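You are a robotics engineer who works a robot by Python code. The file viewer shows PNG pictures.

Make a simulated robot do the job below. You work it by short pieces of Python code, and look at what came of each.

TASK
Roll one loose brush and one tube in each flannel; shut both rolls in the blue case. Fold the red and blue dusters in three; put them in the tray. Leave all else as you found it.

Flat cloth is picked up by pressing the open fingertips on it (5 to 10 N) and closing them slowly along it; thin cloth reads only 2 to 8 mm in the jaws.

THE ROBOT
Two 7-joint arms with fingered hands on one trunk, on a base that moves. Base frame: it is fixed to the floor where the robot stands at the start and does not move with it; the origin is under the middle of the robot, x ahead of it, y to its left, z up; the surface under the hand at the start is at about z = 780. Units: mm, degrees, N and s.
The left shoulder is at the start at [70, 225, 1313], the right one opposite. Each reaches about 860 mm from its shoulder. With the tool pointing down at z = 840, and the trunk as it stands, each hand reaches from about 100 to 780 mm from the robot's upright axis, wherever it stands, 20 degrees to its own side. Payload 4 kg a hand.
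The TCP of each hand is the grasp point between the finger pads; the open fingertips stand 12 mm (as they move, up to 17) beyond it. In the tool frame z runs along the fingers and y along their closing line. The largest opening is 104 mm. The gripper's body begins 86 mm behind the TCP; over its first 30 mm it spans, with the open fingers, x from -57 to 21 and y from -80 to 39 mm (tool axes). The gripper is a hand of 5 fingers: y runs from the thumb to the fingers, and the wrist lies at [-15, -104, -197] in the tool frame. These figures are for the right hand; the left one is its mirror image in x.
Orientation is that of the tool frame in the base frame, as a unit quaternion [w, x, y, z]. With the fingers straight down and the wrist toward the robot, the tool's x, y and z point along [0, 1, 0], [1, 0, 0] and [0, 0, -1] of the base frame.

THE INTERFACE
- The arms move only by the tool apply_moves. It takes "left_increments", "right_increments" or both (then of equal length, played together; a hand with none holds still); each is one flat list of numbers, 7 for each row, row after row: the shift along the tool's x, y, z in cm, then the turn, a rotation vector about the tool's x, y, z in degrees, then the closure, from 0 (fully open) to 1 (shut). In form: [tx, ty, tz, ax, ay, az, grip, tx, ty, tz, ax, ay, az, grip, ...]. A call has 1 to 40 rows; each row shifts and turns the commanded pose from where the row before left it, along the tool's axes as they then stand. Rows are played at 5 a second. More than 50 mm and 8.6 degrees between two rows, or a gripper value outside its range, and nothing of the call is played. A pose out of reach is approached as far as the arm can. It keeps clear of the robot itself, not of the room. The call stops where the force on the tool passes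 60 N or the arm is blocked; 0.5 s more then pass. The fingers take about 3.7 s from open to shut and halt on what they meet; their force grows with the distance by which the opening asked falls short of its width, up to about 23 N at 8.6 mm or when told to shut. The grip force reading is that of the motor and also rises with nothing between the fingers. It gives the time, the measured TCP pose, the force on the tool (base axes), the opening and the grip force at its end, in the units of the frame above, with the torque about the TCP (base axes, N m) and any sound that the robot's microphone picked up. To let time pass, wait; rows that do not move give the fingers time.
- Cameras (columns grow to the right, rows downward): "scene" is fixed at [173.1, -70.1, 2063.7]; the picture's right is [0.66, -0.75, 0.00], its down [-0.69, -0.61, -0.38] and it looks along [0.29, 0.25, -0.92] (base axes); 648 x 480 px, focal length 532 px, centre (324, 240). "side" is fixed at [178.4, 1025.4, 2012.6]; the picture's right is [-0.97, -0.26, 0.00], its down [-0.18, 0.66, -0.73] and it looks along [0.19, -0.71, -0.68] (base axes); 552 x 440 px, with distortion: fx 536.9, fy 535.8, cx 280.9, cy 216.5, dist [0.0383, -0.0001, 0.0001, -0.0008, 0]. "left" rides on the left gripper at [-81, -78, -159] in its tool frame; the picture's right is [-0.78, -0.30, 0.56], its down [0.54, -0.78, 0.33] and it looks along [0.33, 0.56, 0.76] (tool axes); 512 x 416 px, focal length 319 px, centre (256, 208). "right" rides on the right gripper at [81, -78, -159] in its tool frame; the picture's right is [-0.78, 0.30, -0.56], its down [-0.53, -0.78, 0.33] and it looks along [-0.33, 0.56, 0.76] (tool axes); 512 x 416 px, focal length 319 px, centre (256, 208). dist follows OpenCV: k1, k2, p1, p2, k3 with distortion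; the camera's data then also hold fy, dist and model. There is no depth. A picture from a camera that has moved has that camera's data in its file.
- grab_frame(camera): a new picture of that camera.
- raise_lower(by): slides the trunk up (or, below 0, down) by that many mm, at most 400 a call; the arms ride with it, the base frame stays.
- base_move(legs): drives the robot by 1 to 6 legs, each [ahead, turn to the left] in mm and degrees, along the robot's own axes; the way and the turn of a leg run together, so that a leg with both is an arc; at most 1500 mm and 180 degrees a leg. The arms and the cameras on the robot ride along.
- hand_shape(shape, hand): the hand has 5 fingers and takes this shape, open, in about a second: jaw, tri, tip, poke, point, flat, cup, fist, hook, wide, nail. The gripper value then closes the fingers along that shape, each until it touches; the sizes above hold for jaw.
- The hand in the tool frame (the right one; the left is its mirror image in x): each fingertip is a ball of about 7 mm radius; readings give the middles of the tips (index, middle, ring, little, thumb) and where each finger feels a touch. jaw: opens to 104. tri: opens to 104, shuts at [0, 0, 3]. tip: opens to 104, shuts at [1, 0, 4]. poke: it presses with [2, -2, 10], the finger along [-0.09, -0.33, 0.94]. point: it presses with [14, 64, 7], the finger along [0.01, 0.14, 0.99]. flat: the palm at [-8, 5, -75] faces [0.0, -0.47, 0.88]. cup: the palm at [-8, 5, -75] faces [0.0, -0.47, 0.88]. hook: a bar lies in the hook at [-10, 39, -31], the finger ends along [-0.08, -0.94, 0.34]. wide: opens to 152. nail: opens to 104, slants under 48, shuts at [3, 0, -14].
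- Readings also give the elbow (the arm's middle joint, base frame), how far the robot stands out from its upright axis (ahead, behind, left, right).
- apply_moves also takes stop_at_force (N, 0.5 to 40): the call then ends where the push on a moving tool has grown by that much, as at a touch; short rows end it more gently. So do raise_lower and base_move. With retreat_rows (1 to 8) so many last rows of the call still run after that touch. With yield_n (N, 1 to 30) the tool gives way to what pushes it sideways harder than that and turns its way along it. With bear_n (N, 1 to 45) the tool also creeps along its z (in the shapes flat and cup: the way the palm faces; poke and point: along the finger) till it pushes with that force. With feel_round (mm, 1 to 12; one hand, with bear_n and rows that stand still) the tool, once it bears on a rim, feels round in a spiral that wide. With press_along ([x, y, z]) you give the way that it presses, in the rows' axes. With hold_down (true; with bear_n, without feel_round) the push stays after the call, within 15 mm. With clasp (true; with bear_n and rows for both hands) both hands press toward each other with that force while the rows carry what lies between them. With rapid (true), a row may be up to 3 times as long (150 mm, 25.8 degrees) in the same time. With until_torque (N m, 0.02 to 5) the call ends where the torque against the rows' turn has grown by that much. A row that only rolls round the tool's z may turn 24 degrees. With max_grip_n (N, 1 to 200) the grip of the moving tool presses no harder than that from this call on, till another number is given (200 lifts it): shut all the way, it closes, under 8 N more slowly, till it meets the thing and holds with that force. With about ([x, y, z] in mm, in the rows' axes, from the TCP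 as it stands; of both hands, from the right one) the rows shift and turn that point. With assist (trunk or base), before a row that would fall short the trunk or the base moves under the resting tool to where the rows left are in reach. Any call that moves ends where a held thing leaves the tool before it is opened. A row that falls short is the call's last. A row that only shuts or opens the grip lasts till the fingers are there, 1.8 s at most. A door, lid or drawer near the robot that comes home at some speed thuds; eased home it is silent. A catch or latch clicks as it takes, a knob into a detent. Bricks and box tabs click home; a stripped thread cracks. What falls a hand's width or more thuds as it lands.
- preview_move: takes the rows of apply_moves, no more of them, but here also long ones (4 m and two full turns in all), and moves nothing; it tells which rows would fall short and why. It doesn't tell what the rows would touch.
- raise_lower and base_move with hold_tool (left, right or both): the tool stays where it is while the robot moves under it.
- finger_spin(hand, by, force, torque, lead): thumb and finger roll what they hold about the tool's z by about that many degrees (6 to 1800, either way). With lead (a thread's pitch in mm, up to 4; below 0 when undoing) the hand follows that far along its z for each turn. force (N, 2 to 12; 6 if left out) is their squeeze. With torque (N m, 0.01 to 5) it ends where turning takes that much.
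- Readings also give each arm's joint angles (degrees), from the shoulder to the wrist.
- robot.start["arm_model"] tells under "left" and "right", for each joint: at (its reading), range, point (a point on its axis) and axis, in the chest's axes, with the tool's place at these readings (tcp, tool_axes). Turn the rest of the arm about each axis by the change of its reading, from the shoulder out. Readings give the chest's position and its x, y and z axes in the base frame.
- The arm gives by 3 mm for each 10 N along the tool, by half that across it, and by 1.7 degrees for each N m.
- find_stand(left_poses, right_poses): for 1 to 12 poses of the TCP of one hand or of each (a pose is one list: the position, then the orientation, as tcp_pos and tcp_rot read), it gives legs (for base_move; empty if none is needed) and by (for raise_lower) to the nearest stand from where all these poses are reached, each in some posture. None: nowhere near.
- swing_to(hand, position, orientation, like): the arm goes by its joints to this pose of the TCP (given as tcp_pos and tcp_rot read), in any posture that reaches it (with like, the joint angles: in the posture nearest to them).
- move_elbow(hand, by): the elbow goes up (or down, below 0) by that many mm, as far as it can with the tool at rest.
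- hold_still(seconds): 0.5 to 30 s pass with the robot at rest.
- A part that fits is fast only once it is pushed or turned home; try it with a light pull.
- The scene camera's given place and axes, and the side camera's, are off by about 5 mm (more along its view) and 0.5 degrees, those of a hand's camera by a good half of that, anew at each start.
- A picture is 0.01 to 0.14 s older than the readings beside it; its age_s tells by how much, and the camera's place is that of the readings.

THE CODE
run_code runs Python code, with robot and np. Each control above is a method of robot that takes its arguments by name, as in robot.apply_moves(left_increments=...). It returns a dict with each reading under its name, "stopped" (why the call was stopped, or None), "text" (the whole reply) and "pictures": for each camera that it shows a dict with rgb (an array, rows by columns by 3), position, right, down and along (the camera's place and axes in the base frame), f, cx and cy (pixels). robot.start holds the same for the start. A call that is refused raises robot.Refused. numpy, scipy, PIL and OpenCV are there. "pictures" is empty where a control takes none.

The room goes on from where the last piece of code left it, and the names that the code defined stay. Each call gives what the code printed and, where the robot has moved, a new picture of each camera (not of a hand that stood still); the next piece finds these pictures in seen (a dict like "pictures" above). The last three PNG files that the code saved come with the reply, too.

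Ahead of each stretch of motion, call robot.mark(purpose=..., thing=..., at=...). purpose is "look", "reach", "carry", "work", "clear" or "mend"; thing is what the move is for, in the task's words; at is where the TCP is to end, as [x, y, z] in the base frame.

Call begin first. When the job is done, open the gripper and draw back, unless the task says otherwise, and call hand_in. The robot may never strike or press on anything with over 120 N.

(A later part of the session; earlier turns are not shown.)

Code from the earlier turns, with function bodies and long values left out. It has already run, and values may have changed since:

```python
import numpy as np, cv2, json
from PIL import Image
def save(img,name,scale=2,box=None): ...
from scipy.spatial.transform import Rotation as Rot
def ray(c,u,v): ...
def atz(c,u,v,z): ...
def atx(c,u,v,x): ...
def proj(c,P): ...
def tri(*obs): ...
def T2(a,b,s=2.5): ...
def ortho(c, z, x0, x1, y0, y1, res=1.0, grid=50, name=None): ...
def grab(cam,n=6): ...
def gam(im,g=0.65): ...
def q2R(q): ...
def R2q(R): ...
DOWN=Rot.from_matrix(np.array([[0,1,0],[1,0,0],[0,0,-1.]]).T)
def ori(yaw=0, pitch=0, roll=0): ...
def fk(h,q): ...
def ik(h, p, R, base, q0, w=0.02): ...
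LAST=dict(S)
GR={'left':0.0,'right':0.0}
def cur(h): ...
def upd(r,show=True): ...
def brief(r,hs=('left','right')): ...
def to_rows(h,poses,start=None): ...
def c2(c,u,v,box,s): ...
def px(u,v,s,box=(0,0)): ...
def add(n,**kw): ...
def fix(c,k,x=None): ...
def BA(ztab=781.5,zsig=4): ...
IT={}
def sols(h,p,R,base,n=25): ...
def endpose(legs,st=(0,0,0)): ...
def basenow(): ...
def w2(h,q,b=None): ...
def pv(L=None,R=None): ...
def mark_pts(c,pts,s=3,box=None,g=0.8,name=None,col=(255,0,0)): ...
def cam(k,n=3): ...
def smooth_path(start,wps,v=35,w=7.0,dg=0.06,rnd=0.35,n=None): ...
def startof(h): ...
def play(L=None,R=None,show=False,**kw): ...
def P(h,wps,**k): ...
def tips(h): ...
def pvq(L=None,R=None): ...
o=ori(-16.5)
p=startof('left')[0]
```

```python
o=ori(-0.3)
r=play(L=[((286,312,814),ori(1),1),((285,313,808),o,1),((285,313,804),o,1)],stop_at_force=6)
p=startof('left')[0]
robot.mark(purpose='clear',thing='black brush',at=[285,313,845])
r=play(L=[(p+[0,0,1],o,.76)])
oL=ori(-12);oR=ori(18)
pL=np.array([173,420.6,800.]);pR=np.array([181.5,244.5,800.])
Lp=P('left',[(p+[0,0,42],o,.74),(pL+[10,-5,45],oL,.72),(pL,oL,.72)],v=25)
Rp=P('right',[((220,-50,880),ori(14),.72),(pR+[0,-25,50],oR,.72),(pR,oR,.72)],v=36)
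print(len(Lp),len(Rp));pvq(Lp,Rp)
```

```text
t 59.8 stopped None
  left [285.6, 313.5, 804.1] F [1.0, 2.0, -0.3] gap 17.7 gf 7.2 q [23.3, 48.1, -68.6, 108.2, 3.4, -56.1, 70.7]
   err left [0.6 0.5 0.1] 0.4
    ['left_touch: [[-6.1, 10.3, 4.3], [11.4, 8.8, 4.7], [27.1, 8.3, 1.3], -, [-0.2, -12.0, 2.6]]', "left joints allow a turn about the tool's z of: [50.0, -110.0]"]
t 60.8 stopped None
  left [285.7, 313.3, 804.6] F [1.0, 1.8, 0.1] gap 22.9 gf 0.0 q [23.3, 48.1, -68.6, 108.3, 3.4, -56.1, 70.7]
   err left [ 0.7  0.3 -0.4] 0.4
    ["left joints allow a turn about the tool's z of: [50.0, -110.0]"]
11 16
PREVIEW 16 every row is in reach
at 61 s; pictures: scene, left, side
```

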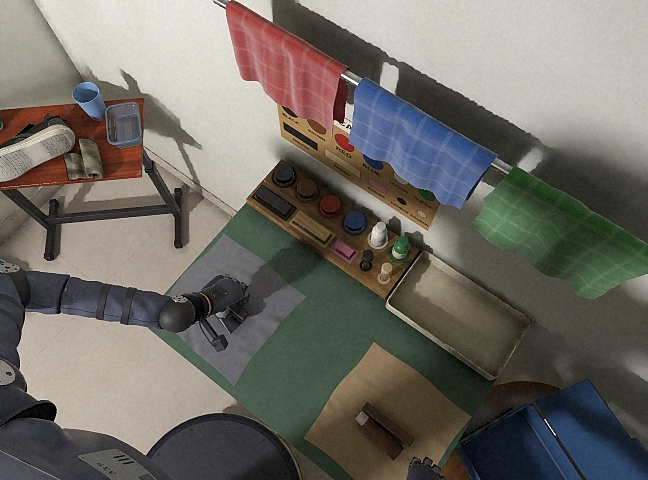

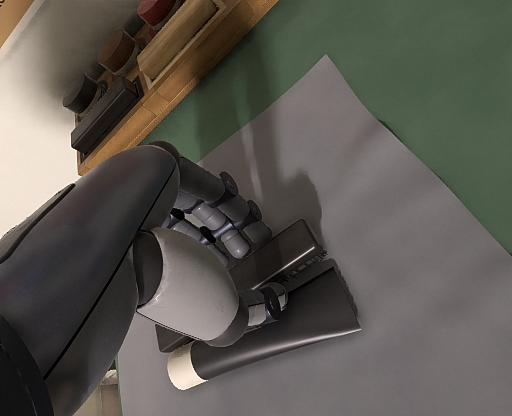

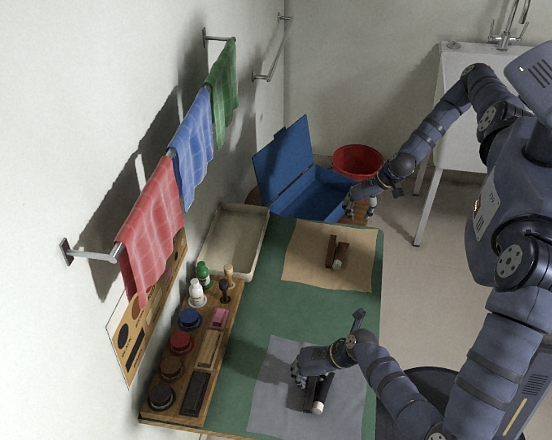

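```python
def oc(dy,pitch=0,cy=3.1,roll=0):
    return Rot.from_euler('z',cy,degrees=True)*Rot.from_euler('y',-pitch,degrees=True)*Rot.from_euler('x',roll,degrees=True)*Rot.from_euler('z',dy,degrees=True)*DOWN
class Fr:
    def __init__(s,x,y,yaw): s.o=np.array([x,y,0.]);s.yaw=yaw;s.R=Rot.from_euler('z',yaw,degrees=True)
    def p(s,u,v,z): return s.o+s.R.apply([u,v,z])
    def inv(s,p): return s.R.inv().apply(np.array(p)-s.o)
    def pose(s,u,v,z,dy,pitch,g,roll=0): return (s.p(u,v,z),oc(dy,pitch,s.yaw,roll),g)
FG=Fr(257.5,338,3.1)
chain=[(-79,800,0),(-30,850,-20),(30,822,-40),(80,850,-20),(140,792,0),(60,880,10),(-40,815,25)]
pvq(Lp+[FG.pose(u,88,z,-15,pt,.7) for u,z,pt in chain],[Rp[0]]*0+Rp[-len(Lp):]+[FG.pose(u,-88,z,15,pt,.7) for u,z,pt in chain])
robot.mark(purpose='reach',thing='near edge of the grey flannel',at=[173,420.6,792])
r=play(Lp,Rp)
def look(hs=('left','right'),s=3,g=.7):
    ims=[]
    for h in hs:
        box=(130,130,430,416) if h=='left' else (82,130,382,416)
        ims.append(mark_pts(cam(h,2),[],s,box,g))
    Image.fromarray(np.hstack(ims)).save('hands.png')
look(s=2.6)
```

```text
PREVIEW 18 every row is in reach
t 64.6 stopped None
  left [173.6, 421.1, 799.2] F [-0.7, 2.2, 0.1] gap 28.1 gf 0.0 q [7.4, 72.7, -66.8, 115.1, -10.3, -31.3, 78.3]
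  right [180.7, 243.6, 801.5] F [-0.1, -0.5, 0.9] gap 27.5 gf 0.0 q [23.2, 2.8, -86.1, 92.6, -12.2, -80.7, 74.8]
   err left [ 0.6  0.5 -0.8] 0.3
   err right [-0.8 -0.9  1.5] 0.1
    ["left joints allow a turn about the tool's z of: [30.0, -140.0]", "right joints allow a turn about the tool's z of: [20.0, -80.0]"]
at 65 s; pictures: scene, right, left, side, hands.png
```

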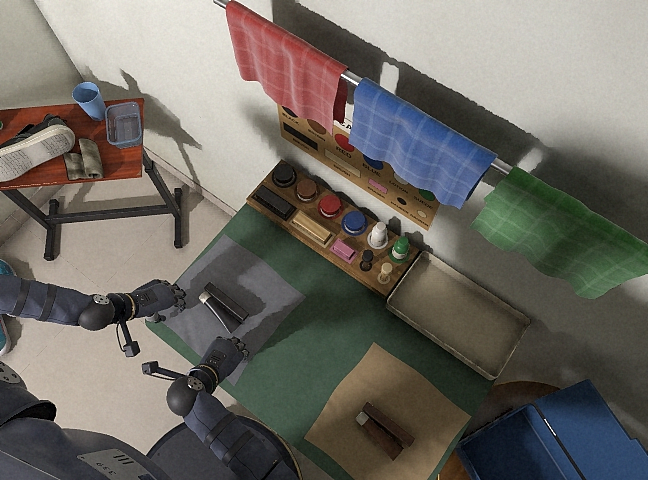

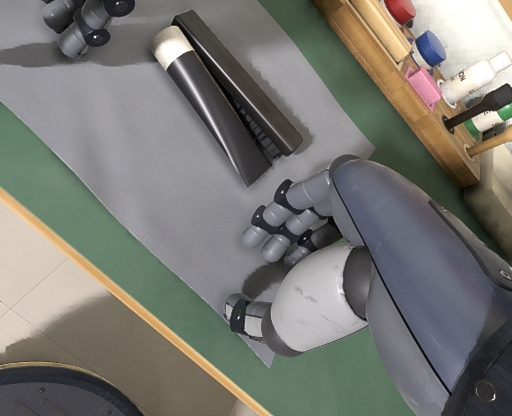

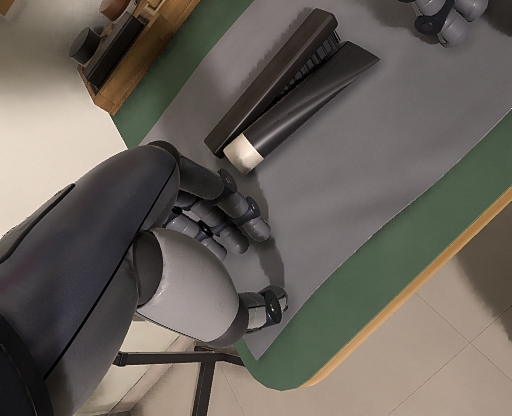

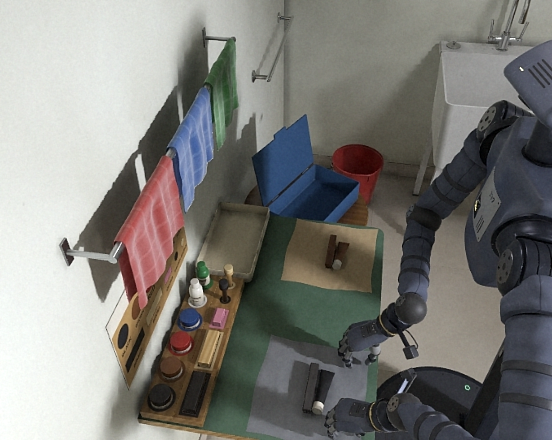

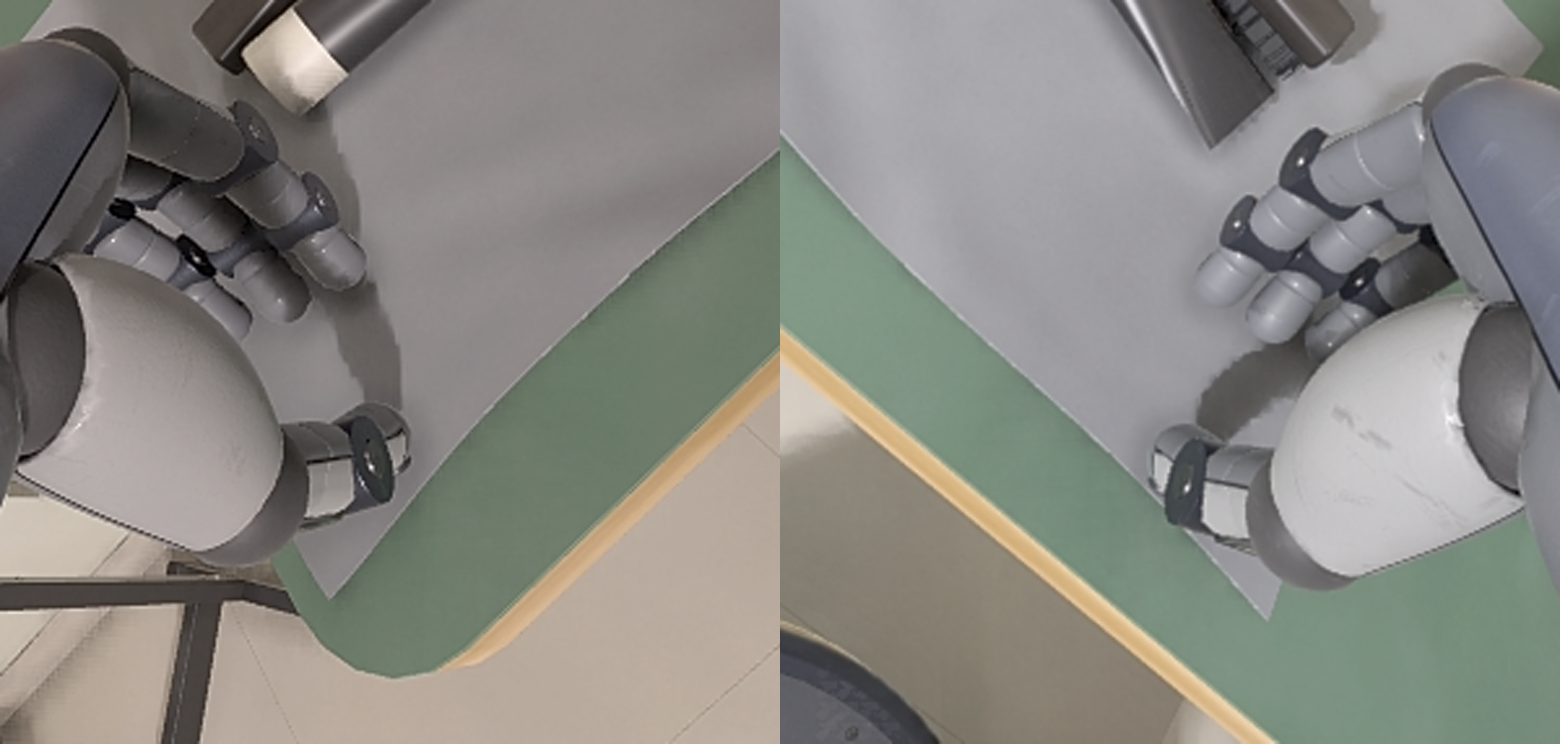

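```python
A2={k:cam(k,6) for k in ['scene','side']}
robot.mark(purpose='work',thing='near edge of the grey flannel',at=[185,418,791])
def down_rows(h,z,n=2):
    p,R=startof(h);return [(np.array([p[0],p[1],p[2]+(z-p[2])*(i+1)/n]),R,GR[h]) for i in range(n)]
def press(hs,z,F=7,still=4):
    D={h:down_rows(h,z) for h in hs}
    for h in hs: D[h]+=[D[h][-1]]*still
    return play(D.get('left'),D.get('right'),bear_n=F,max_grip_n=200)
r=press(['left','right'],793.5)
print(tips('left'),tips('right'))
```

```text
t 66.3 stopped None
  left [173.5, 421.1, 791.4] F [-1.3, 2.3, 6.2] gap 28.4 gf 0.1 q [7.1, 71.6, -66.6, 113.5, -10.8, -30.8, 78.2]
  right [180.0, 243.8, 792.0] F [0.7, -1.6, 5.7] gap 30.7 gf 0.2 q [22.7, 2.7, -86.2, 90.8, -12.8, -79.0, 75.3]
   err left [ 0.5  0.5 -2.1] 0.2
   err right [-1.5 -0.7 -1.5] 0.2
    ['left_mean force: [-1.59, 2.68, 7.98]', 'left_touch: [-, -, -, -, [-3.0, -26.0, 11.9]]', 'right_mean force: [0.81, -1.54, 8.04]', 'right_touch: [-, -, -, -, [2.4, -25.0, 11.1]]', "left joints allow a turn about the tool's z of: [30.0, -140.0]", "right joints allow a turn about the tool's z of: [20.0, -80.0]"]
[[194.2 410.7 787.3]
 [197.6 426.9 787.8]
 [201.6 442.8 791.3]
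 [206.6 456.9 803.2]
 [152.3 427.1 788.8]] [[198.8 256.2 788.8]
 [203.8 240.6 789.2]
 [209.1 223.  791.2]
 [214.8 209.9 803.8]
 [159.  237.5 789. ]]
at 66 s; pictures: scene, right, left, side
```

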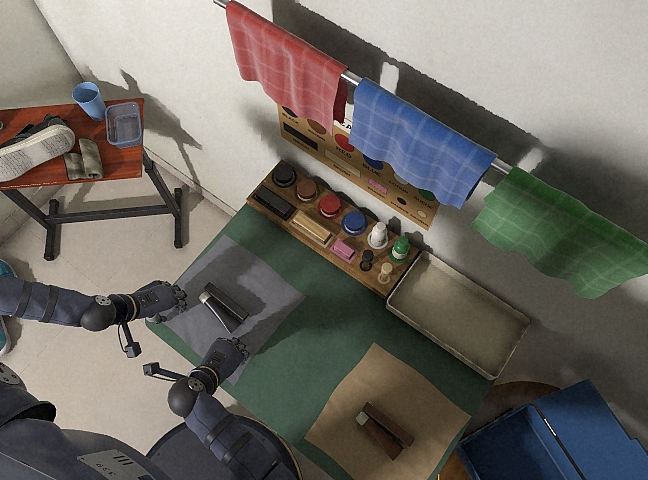

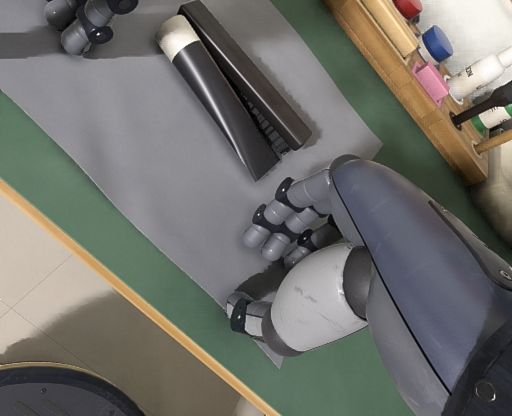

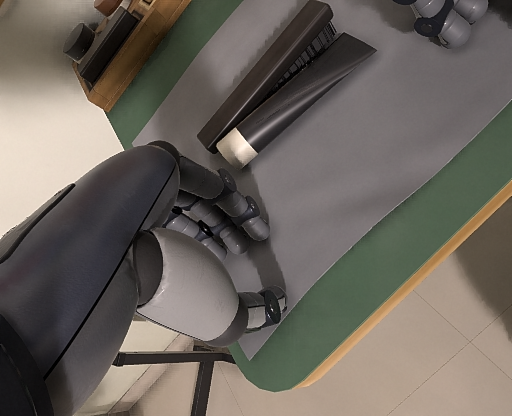

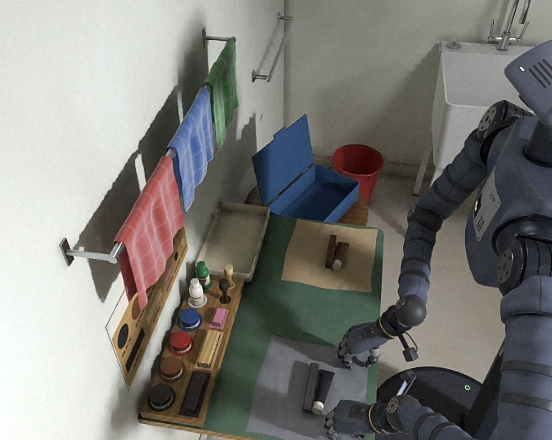

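```python
def tilt_rows(h,a,still=3):
    p,R=cur(h)
    R2=R*Rot.from_euler('x',a,degrees=True)
    return [(p,R2,GR[h])]*(1+still)
# +a about tool x moves tool y toward tool z: the fingers go down
r=play(tilt_rows('left',2.5),tilt_rows('right',2.5),bear_n=7)
print(tips('left'),tips('right'))
```

```text
t 67.5 stopped None
  left [174.5, 421.0, 791.4] F [-0.6, 3.0, 6.9] gap 30.4 gf 0.1 q [10.1, 71.5, -68.5, 113.5, -4.6, -31.3, 73.8]
  right [181.4, 244.3, 792.6] F [-1.4, -1.3, 6.1] gap 29.3 gf 0.0 q [23.1, 2.3, -85.1, 90.5, -10.2, -79.3, 73.9]
   err left [ 1.  -0.1  0. ] 0.5
   err right [1.4 0.5 0.6] 0.6
    ['left_mean force: [-0.83, 2.82, 6.35]', 'left_touch: [[-9.7, 22.2, 11.6], -, -, -, -]', 'right_mean force: [-1.22, -0.84, 6.7]', 'right_touch: [[9.8, 22.7, 11.5], -, -, -, -]', "left joints allow a turn about the tool's z of: [30.0, -140.0]", "right joints allow a turn about the tool's z of: [20.0, -80.0]"]
[[193.  410.9 787.2]
 [197.8 426.9 787.3]
 [202.6 442.6 790.5]
 [208.  456.7 802.2]
 [153.3 424.8 789.2]] [[199.1 256.  787.9]
 [204.8 240.2 787.5]
 [210.5 223.5 791. ]
 [216.6 210.5 803.5]
 [159.2 237.1 790.3]]
at 68 s; pictures: scene, side
```

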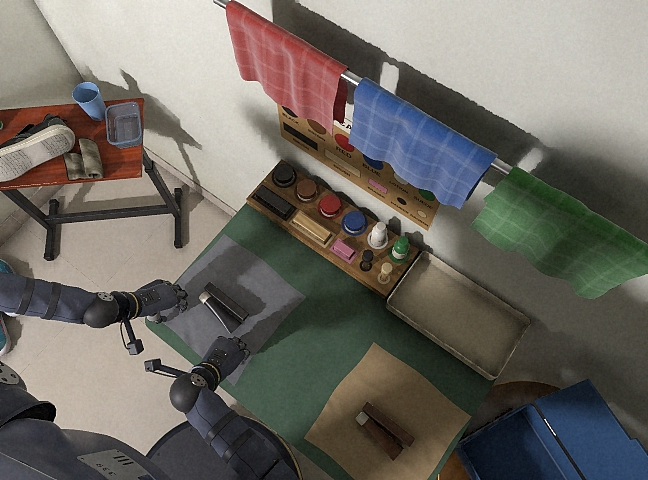

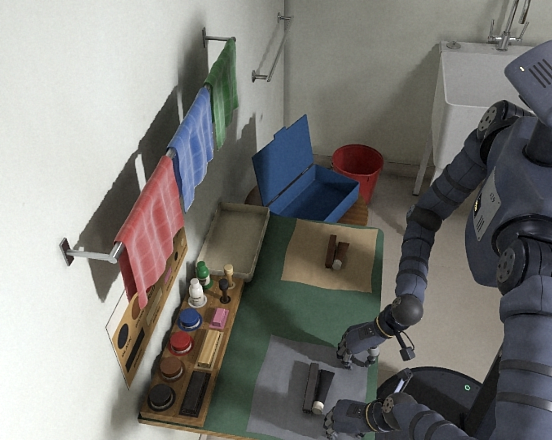

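```python
def close_rows(h,tilt=0,shift=0.0,step=0.04,still=2,pre=1):
    p,R=cur(h);R2=R*Rot.from_euler('x',tilt,degrees=True);g=GR[h]
    out=[(p,R2,g)]*pre;n=int(np.ceil((1-g)/step-1e-6))
    d=R2.apply([0,1,0]);d[2]=0;d/=np.linalg.norm(d)
    for i in range(1,n+1): out.append((p+d*shift*i/n,R2,g+(1-g)*i/n))
    return out+[out[-1]]*still
r=play(close_rows('left',-1.4,10),close_rows('right',-1.4,10),bear_n=8)
print(tips('left'),tips('right'));look(s=2.6)
```

```text
t 69.9 stopped stopped in row 10 (right hand): the held thing left the tool; the commanded pose is now the measured one
  left [181.4, 418.2, 791.8] F [-2.4, 2.1, 3.4] gap 0.0 gf 19.2 q [10.3, 70.8, -68.1, 113.1, -4.9, -31.4, 73.6]
  right [190.3, 247.2, 792.0] F [-1.4, -0.4, 2.6] gap 0.0 gf 0.1 q [23.4, 1.9, -84.7, 89.3, -10.8, -78.2, 73.8]
   err left [-2.9 -0.7  0.4] 0.6
   err right [-0.6 -0.2 -0.6] 0.5
    ['left_mean force: [-3.2, 3.61, 11.22]', 'left_touch: [-, -, -, -, [-1.3, -7.5, 9.1]]', 'right_mean force: [-2.48, -3.44, 7.26]', "left joints allow a turn about the tool's z of: [30.0, -140.0]", "right joints allow a turn about the tool's z of: [20.0, -80.0]", 'stopped in row 10 (right hand): the held thing left the tool; the commanded pose is now the measured one']
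[[183.4 412.2 787.9]
 [183.7 427.2 787.6]
 [187.3 444.5 790.9]
 [192.4 460.  804.1]
 [174.2 420.6 787.5]] [[194.8 255.5 788.1]
 [198.4 238.2 787.4]
 [199.4 220.7 792.1]
 [206.5 207.  804.1]
 [186.9 244.5 789.4]]
at 70 s; pictures: scene, right, left, side, hands.png
```

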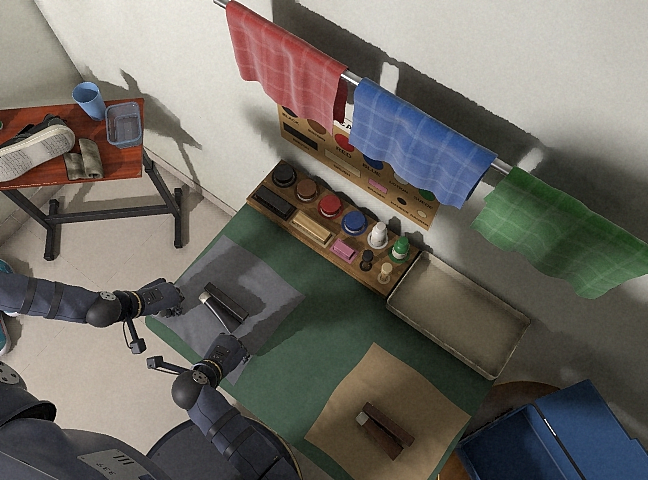

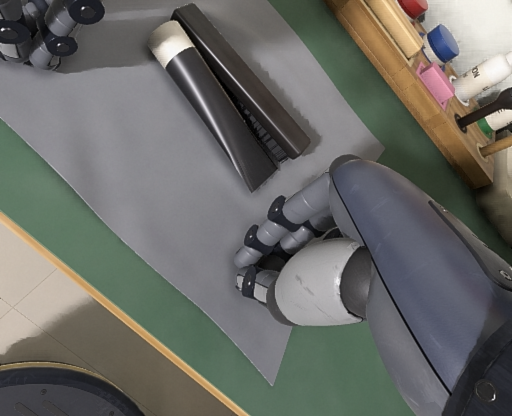

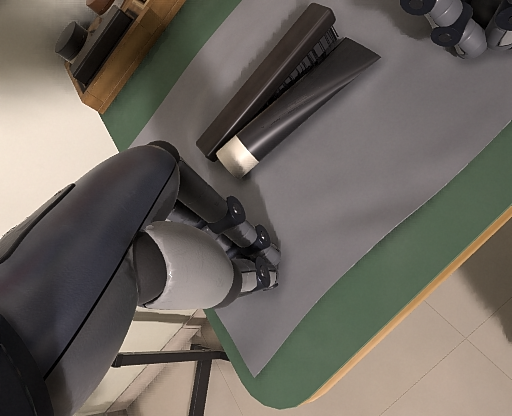

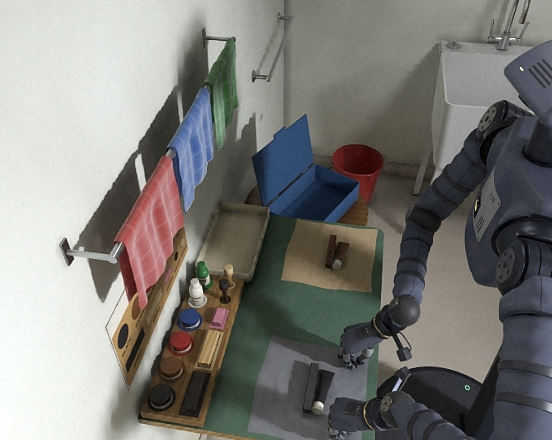

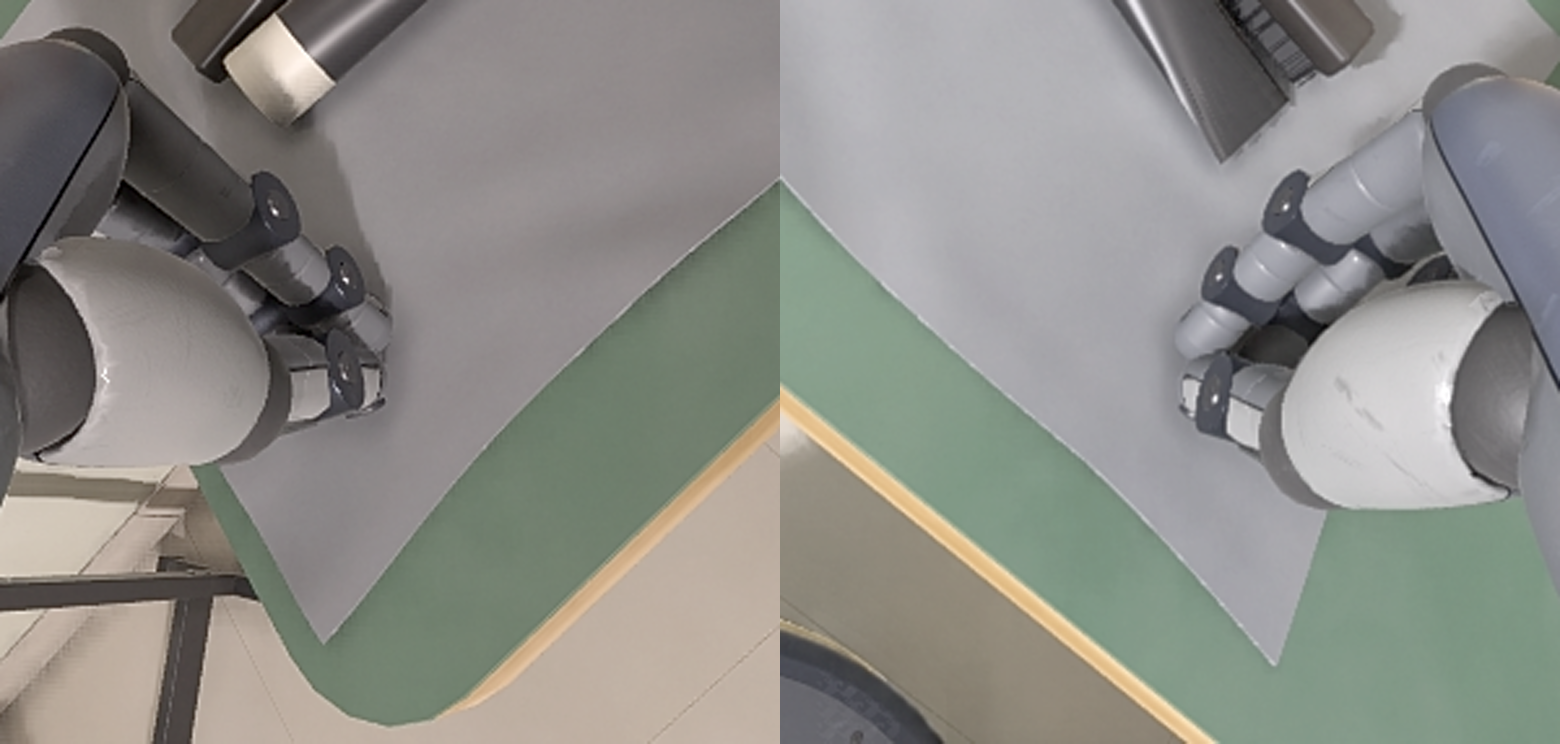

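```python
print(r['text'])
def up_rows(h,d,n=3,g=None):
    p,R=cur(h);return [(p+np.array(d)*(i+1)/n,R,GR[h] if g is None else g) for i in range(n)]
r=play(up_rows('left',[4,0,20]),up_rows('right',[4,0,20]))
look(s=2.6)
```

```text
t: 69.9
left_tcp_pos: [181.4, 418.2, 791.8]
left_tcp_rot: [-0.008, 0.777, 0.629, -0.005]
left_wrist_force: [-2.4, 2.1, 3.4]
left_mean force: [-3.2, 3.61, 11.22]
left_wrist_torque: [-0.24, 0.04, -0.28]
left_finger_gap: 0.0
left_gripper_force: 19.2
left_shape: jaw
left_fingertips: [[-5.5, 3.3, 3.8], [9.3, 0.4, 4.2], [26.9, 0.3, 1.0], [43.2, 1.8, -12.2], [0.8, -7.5, 4.4]]
left_touch: [-, -, -, -, [-1.3, -7.5, 9.1]]
left_joint angles: [10.3, 70.8, -68.1, 113.1, -4.9, -31.4, 73.6]
left_elbow: [-73.0, 630.0, 1191.0]
right_tcp_pos: [190.3, 247.2, 792.0]
right_tcp_rot: [-0.006, 0.588, 0.808, -0.007]
right_wrist_force: [-1.4, -0.4, 2.6]
right_mean force: [-2.48, -3.44, 7.26]
right_wrist_torque: [-0.06, -0.42, -0.08]
right_finger_gap: 0.0
right_gripper_force: 0.1
right_shape: jaw
right_fingertips: [[6.5, 6.9, 3.8], [-11.1, 5.0, 4.5], [-28.0, 0.5, -0.2], [-43.2, 2.8, -12.2], [-1.5, -4.0, 2.7]]
right_joint angles: [23.4, 1.9, -84.7, 89.3, -10.8, -78.2, 73.8]
right_elbow: [81.0, -107.0, 1011.0]
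left joints allow a turn about the tool's z of: [30.0, -140.0]
right joints allow a turn about the tool's z of: [20.0, -80.0]
trunk travel left (down, up): [-808.0, 132.0]
robot x, y, heading: [-140.7, 91.5, 3.9]
stands out: [390.0, 270.0, 600.0, 310.0]
chest position: [-137.4, 93.9, 1313.1]
chest axes: [[0.9977, 0.0677, 0.0005], [-0.0677, 0.9977, 0.0004], [-0.0004, -0.0004, 1.0]]
stopped in row 10 (right hand): the held thing left the tool; the commanded pose is now the measured one
t 71.0 stopped None
  left [186.0, 418.5, 811.2] F [-0.3, 1.8, -0.6] gap 0.0 gf 3.3 q [11.7, 73.0, -67.9, 116.3, -1.9, -32.8, 72.0]
  right [194.6, 246.9, 809.6] F [-0.6, -0.5, -1.9] gap 0.0 gf 11.4 q [24.1, 2.1, -83.5, 92.1, -9.6, -80.9, 72.1]
   err left [ 0.6  0.3 -0.6] 0.1
   err right [ 0.3 -0.3 -2.4] 0.3
    ["left joints allow a turn about the tool's z of: [20.0, -110.0]", "right joints allow a turn about the tool's z of: [20.0, -160.0]"]
at 71 s; pictures: scene, right, left, side, hands.png
```

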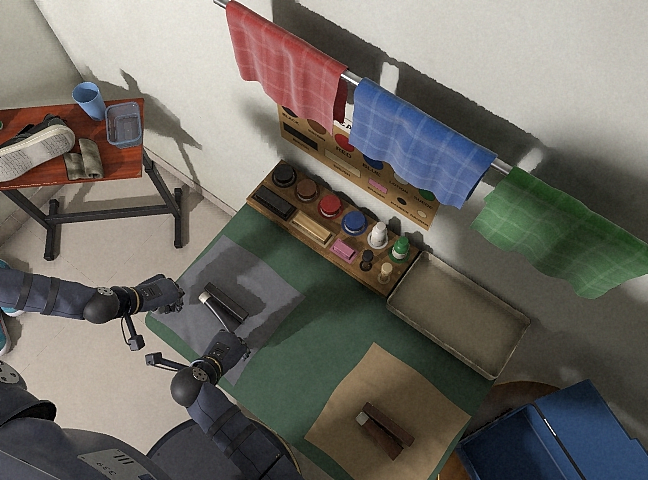

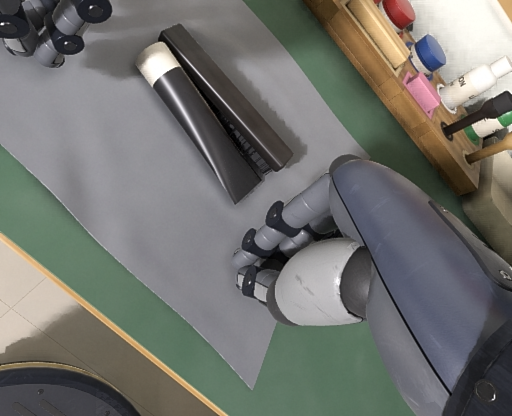

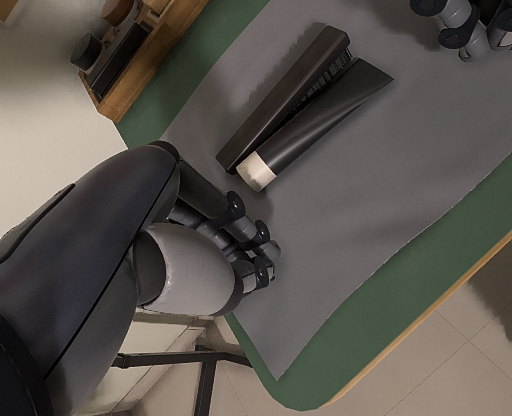

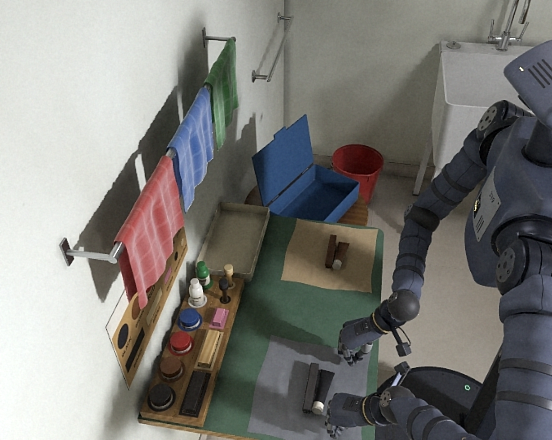

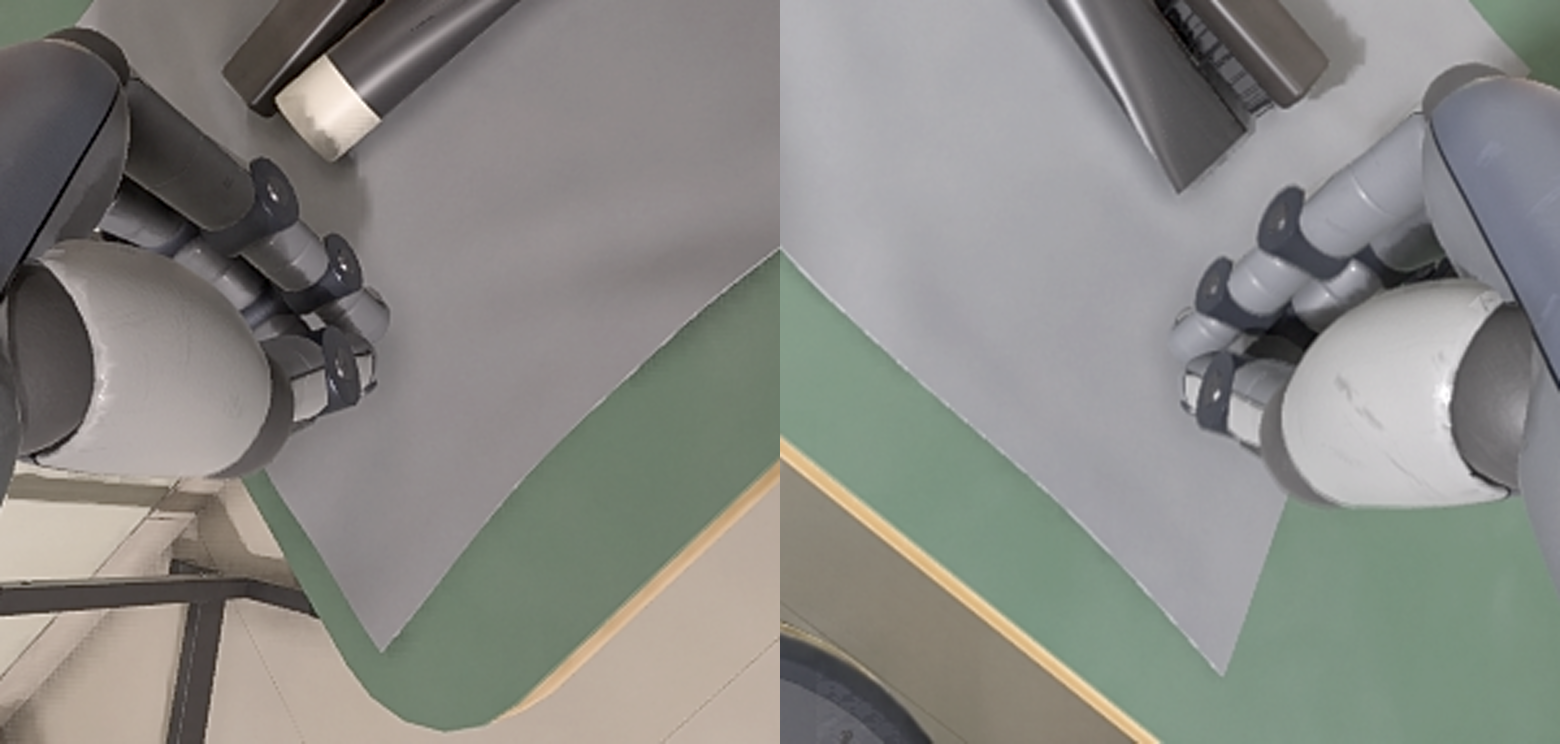

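```python
B1={k:cam(k,4) for k in ['scene','side','left','right']}
a=ortho(A2['scene'],781,110,450,160,510,0.45);b=ortho(B1['scene'],781,110,450,160,510,0.45)
Image.fromarray(np.hstack([a,b])).save('o1.png')
a=ortho(B1['left'],781,110,450,160,510,0.45);b=ortho(B1['right'],781,110,450,160,510,0.45)
Image.fromarray(gam(np.hstack([a,b]),.8)).save('o2.png')
a=mark_pts(B1['left'],[],6,(390,0,512,110),.6);b=mark_pts(B1['right'],[],6,(0,0,130,110),.8)
Image.fromarray(np.hstack([a,b])).save('a.png')
print(LAST['left_fingertips'],LAST['right_fingertips'])
```

```text
[[-5.7, 5.3, 3.8], [10.5, 1.7, 4.0], [27.1, 3.4, 0.7], [42.6, 5.1, -12.3], [1.0, -4.2, 3.1]] [[6.7, 5.1, 5.3], [-11.3, 2.1, 3.4], [-28.2, 2.2, -0.1], [-42.7, 5.3, -11.9], [-1.5, -4.0, 2.7]]
at 71 s; pictures: o1.png, o2.png, a.png
```

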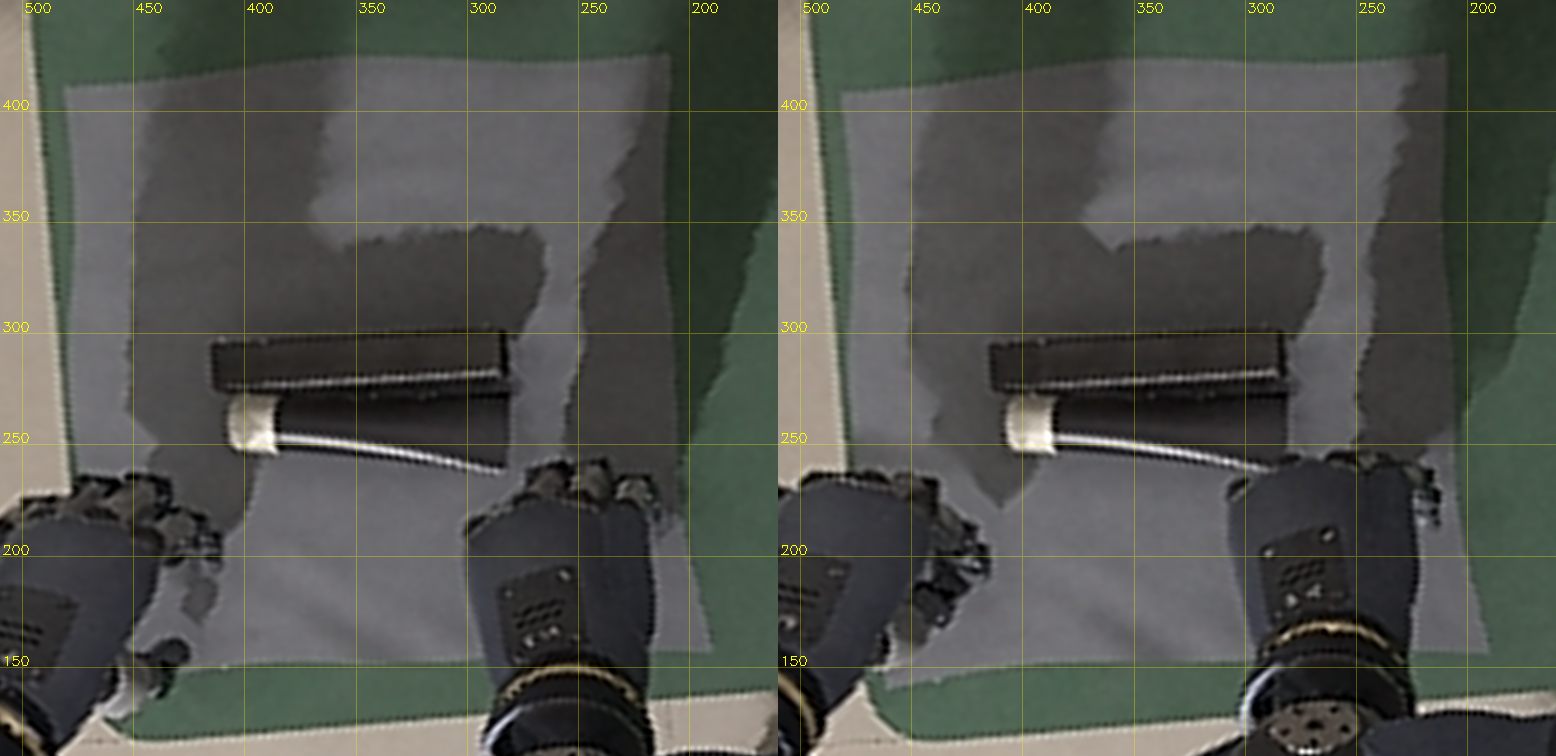

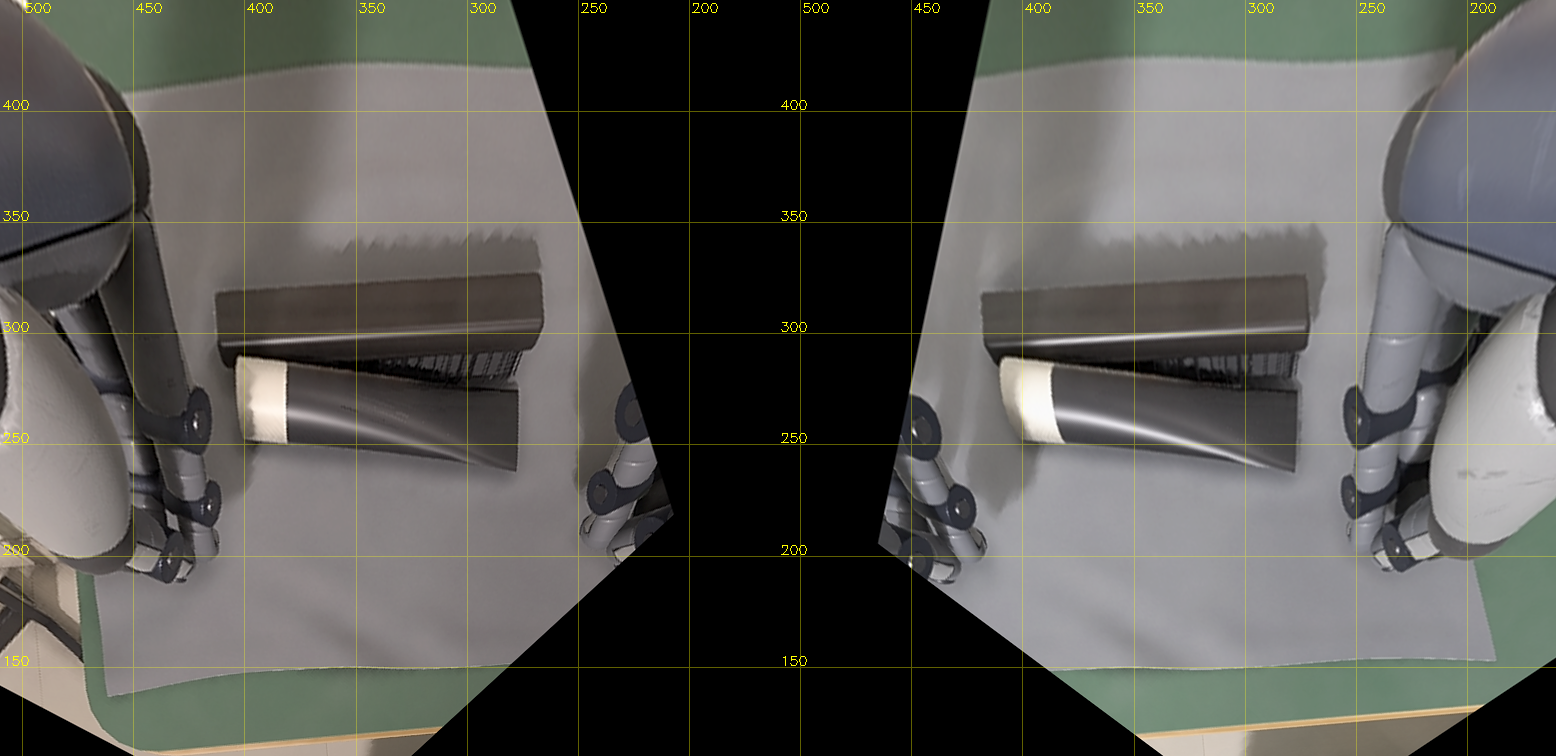

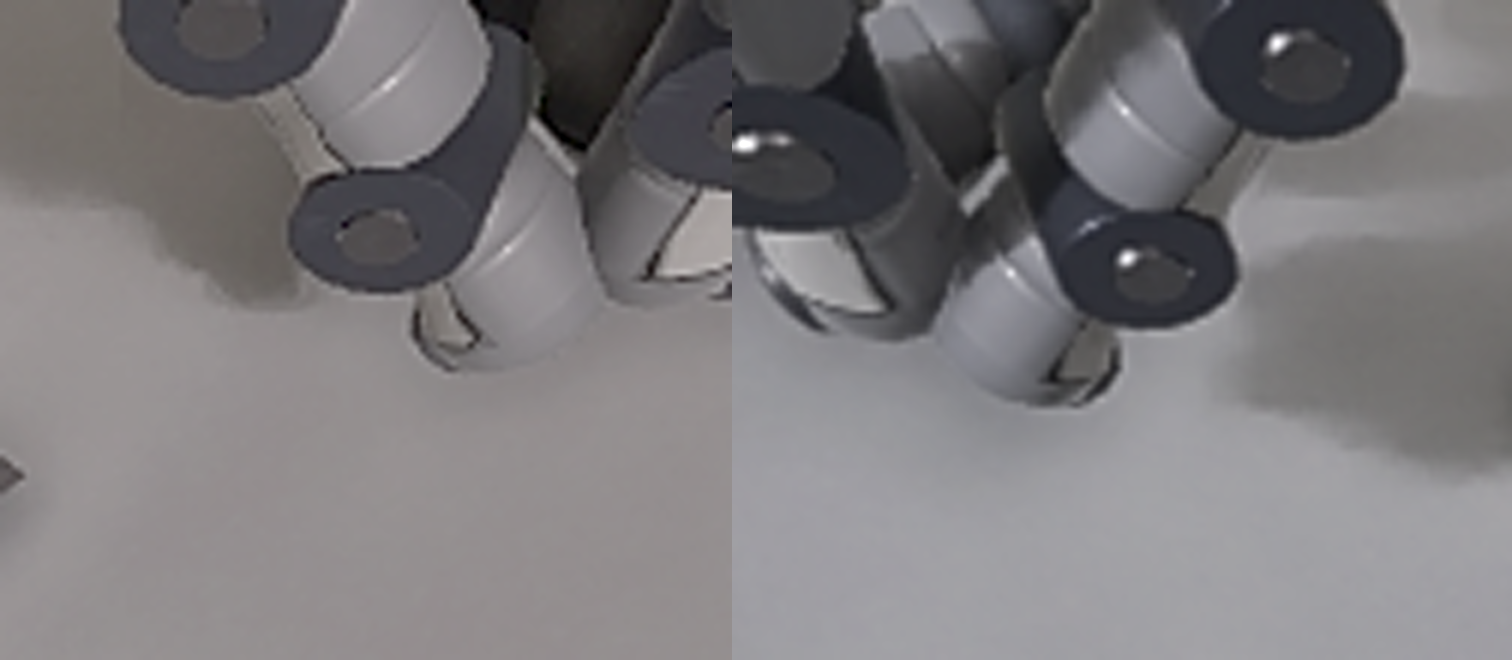

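```python
robot.mark(purpose='mend',thing='near edge of the grey flannel',at=[197,434,792])
def pinch_pose(thumb_xy,yaw,g,z,tilt=1.0):
    half=(104*(1-g)+14)/2
    R=ori(yaw)*Rot.from_euler('x',tilt,degrees=True)
    d=np.array([np.cos(np.radians(yaw)),np.sin(np.radians(yaw))])
    return (np.r_[np.array(thumb_xy)+d*half,z],R,g)
a=pinch_pose((145+8,438),-5,.2,806);b=pinch_pose((155.5+8,223),11,.2,806)
Lp=P('left',[a],dg=.07);Rp=P('right',[b],dg=.07)
r=play(Lp,Rp)
r=press(['left','right'],793.5,7,4)
print(LAST['left_fingertips'],LAST['right_fingertips']);look(s=2.6)
```

```text
t 74.4 stopped None
  left [202.6, 434.5, 804.8] F [-0.4, 1.7, -0.1] gap 83.5 gf 0.0 q [11.7, 71.3, -65.9, 113.4, -0.3, -35.1, 75.5]
  right [210.5, 232.2, 803.8] F [-1.8, 0.5, 0.8] gap 85.0 gf 0.0 q [23.0, 2.4, -80.9, 90.8, -11.3, -82.4, 75.6]
   err left [ 1.2  0.7 -1.2] 0.3
   err right [-0.7 -0.1 -2.2] 0.3
    ["left joints allow a turn about the tool's z of: [30.0, -130.0]", "right joints allow a turn about the tool's z of: [20.0, -90.0]"]
t 76.1 stopped None
  left [203.3, 434.7, 790.7] F [-2.3, 4.2, 8.3] gap 83.5 gf 0.2 q [10.0, 69.2, -65.0, 110.6, -3.7, -34.1, 77.0]
  right [211.7, 232.0, 792.1] F [-1.0, -1.1, 5.6] gap 84.1 gf 0.1 q [22.5, 2.1, -81.3, 88.4, -12.9, -80.2, 76.6]
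   err left [ 1.9  0.9 -2.8] 0.8
   err right [ 0.5 -0.3 -1.4] 0.6
    ['left_mean force: [-1.98, 3.64, 8.84]', 'left_touch: [-, [7.3, 49.0, 12.6], -, -, -]', 'right_mean force: [-0.83, -0.33, 4.81]', "left joints allow a turn about the tool's z of: [30.0, -140.0]", "right joints allow a turn about the tool's z of: [20.0, -80.0]"]
[[-5.5, 48.7, 4.2], [11.3, 48.6, 3.9], [28.2, 49.4, 1.1], [43.1, 50.3, -15.1], [0.5, -50.5, 2.5]] [[6.3, 48.9, 3.3], [-11.4, 47.9, 3.7], [-27.3, 49.0, -0.5], [-41.9, 48.5, -16.1], [0.0, -50.4, 2.8]]
at 76 s; pictures: scene, right, left, side, hands.png
```

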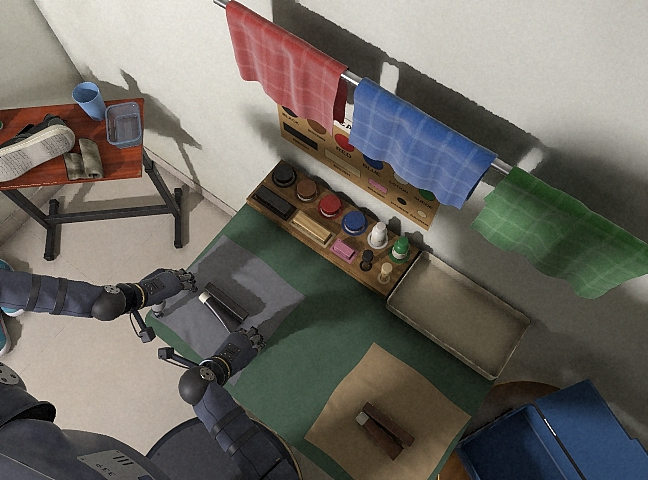

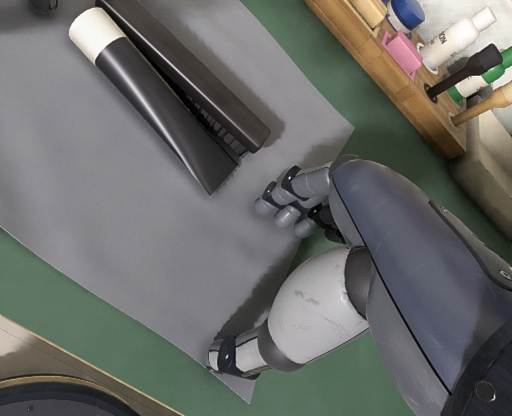

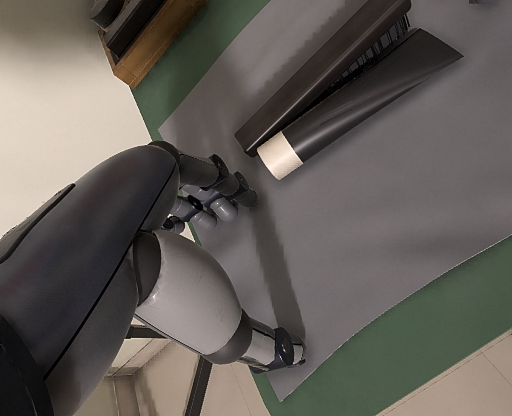

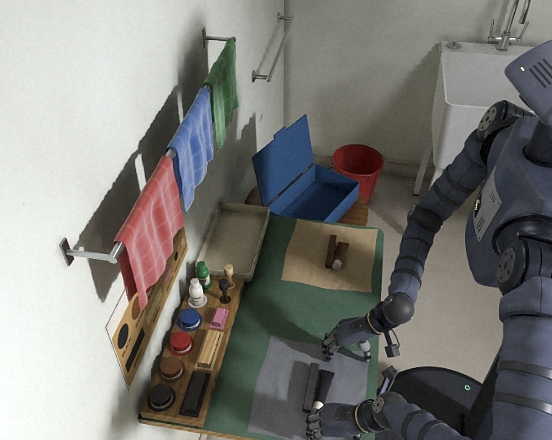

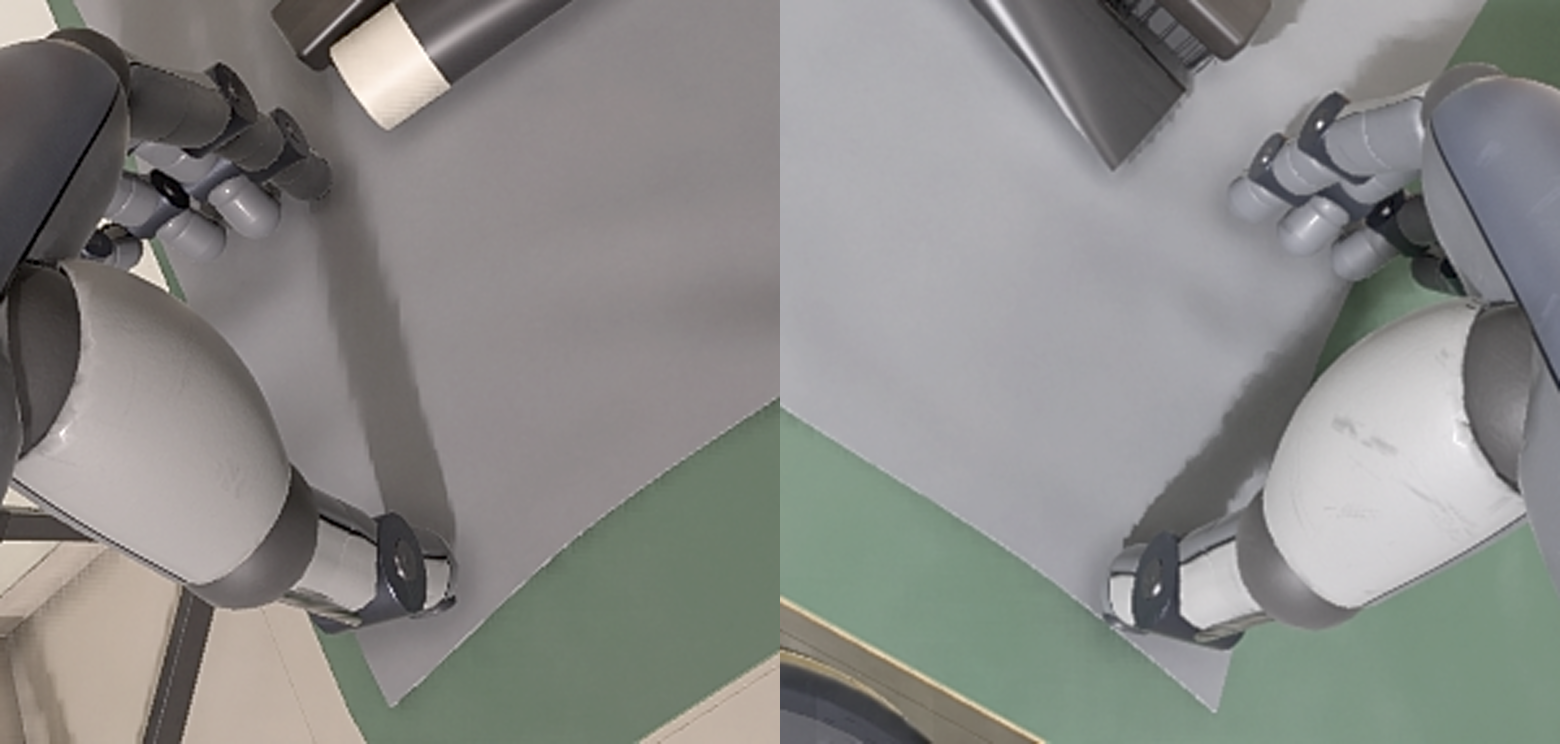

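```python
def close_to(h,g1,shift=0.0,step=0.035,still=0,tilt=0):
    p,R=cur(h);R2=R*Rot.from_euler('x',tilt,degrees=True);g=GR[h]
    out=[];n=int(np.ceil((g1-g)/step-1e-6))
    d=R2.apply([0,1,0]);d[2]=0;d/=np.linalg.norm(d)
    for i in range(1,n+1): out.append((p+d*shift*i/n,R2,g+(g1-g)*i/n))
    return out+[out[-1]]*still
r=play(close_to('left',.445,6),close_to('right',.445,6),bear_n=7)
print(LAST['left_fingertips'],LAST['right_fingertips']);look(s=2.6)
```

```text
t 80.0 stopped None
  left [210.9, 433.4, 790.6] F [0.0, 1.3, 8.7] gap 56.3 gf 0.2 q [11.3, 68.6, -65.3, 109.8, -1.8, -33.8, 75.4]
  right [219.3, 234.1, 791.7] F [1.4, 0.0, 6.2] gap 41.2 gf 2.8 q [22.9, 1.9, -80.8, 87.5, -12.6, -79.2, 76.3]
   err left [ 1.6 -0.8 -0.1] 0.3
   err right [ 1.7  1.  -0.4] 0.4
    ["left joints allow a turn about the tool's z of: [30.0, -140.0]", "right joints allow a turn about the tool's z of: [20.0, -80.0]"]
[[-5.8, 35.7, 3.7], [11.0, 34.9, 3.4], [27.7, 36.1, 1.2], [42.7, 39.0, -11.6], [0.5, -35.6, 2.3]] [[6.2, 29.0, 3.1], [-10.7, 29.2, 2.3], [-27.6, 25.5, 0.3], [-42.3, 27.2, -11.8], [0.6, -20.8, 2.0]]
at 80 s; pictures: scene, right, left, side, hands.png
```

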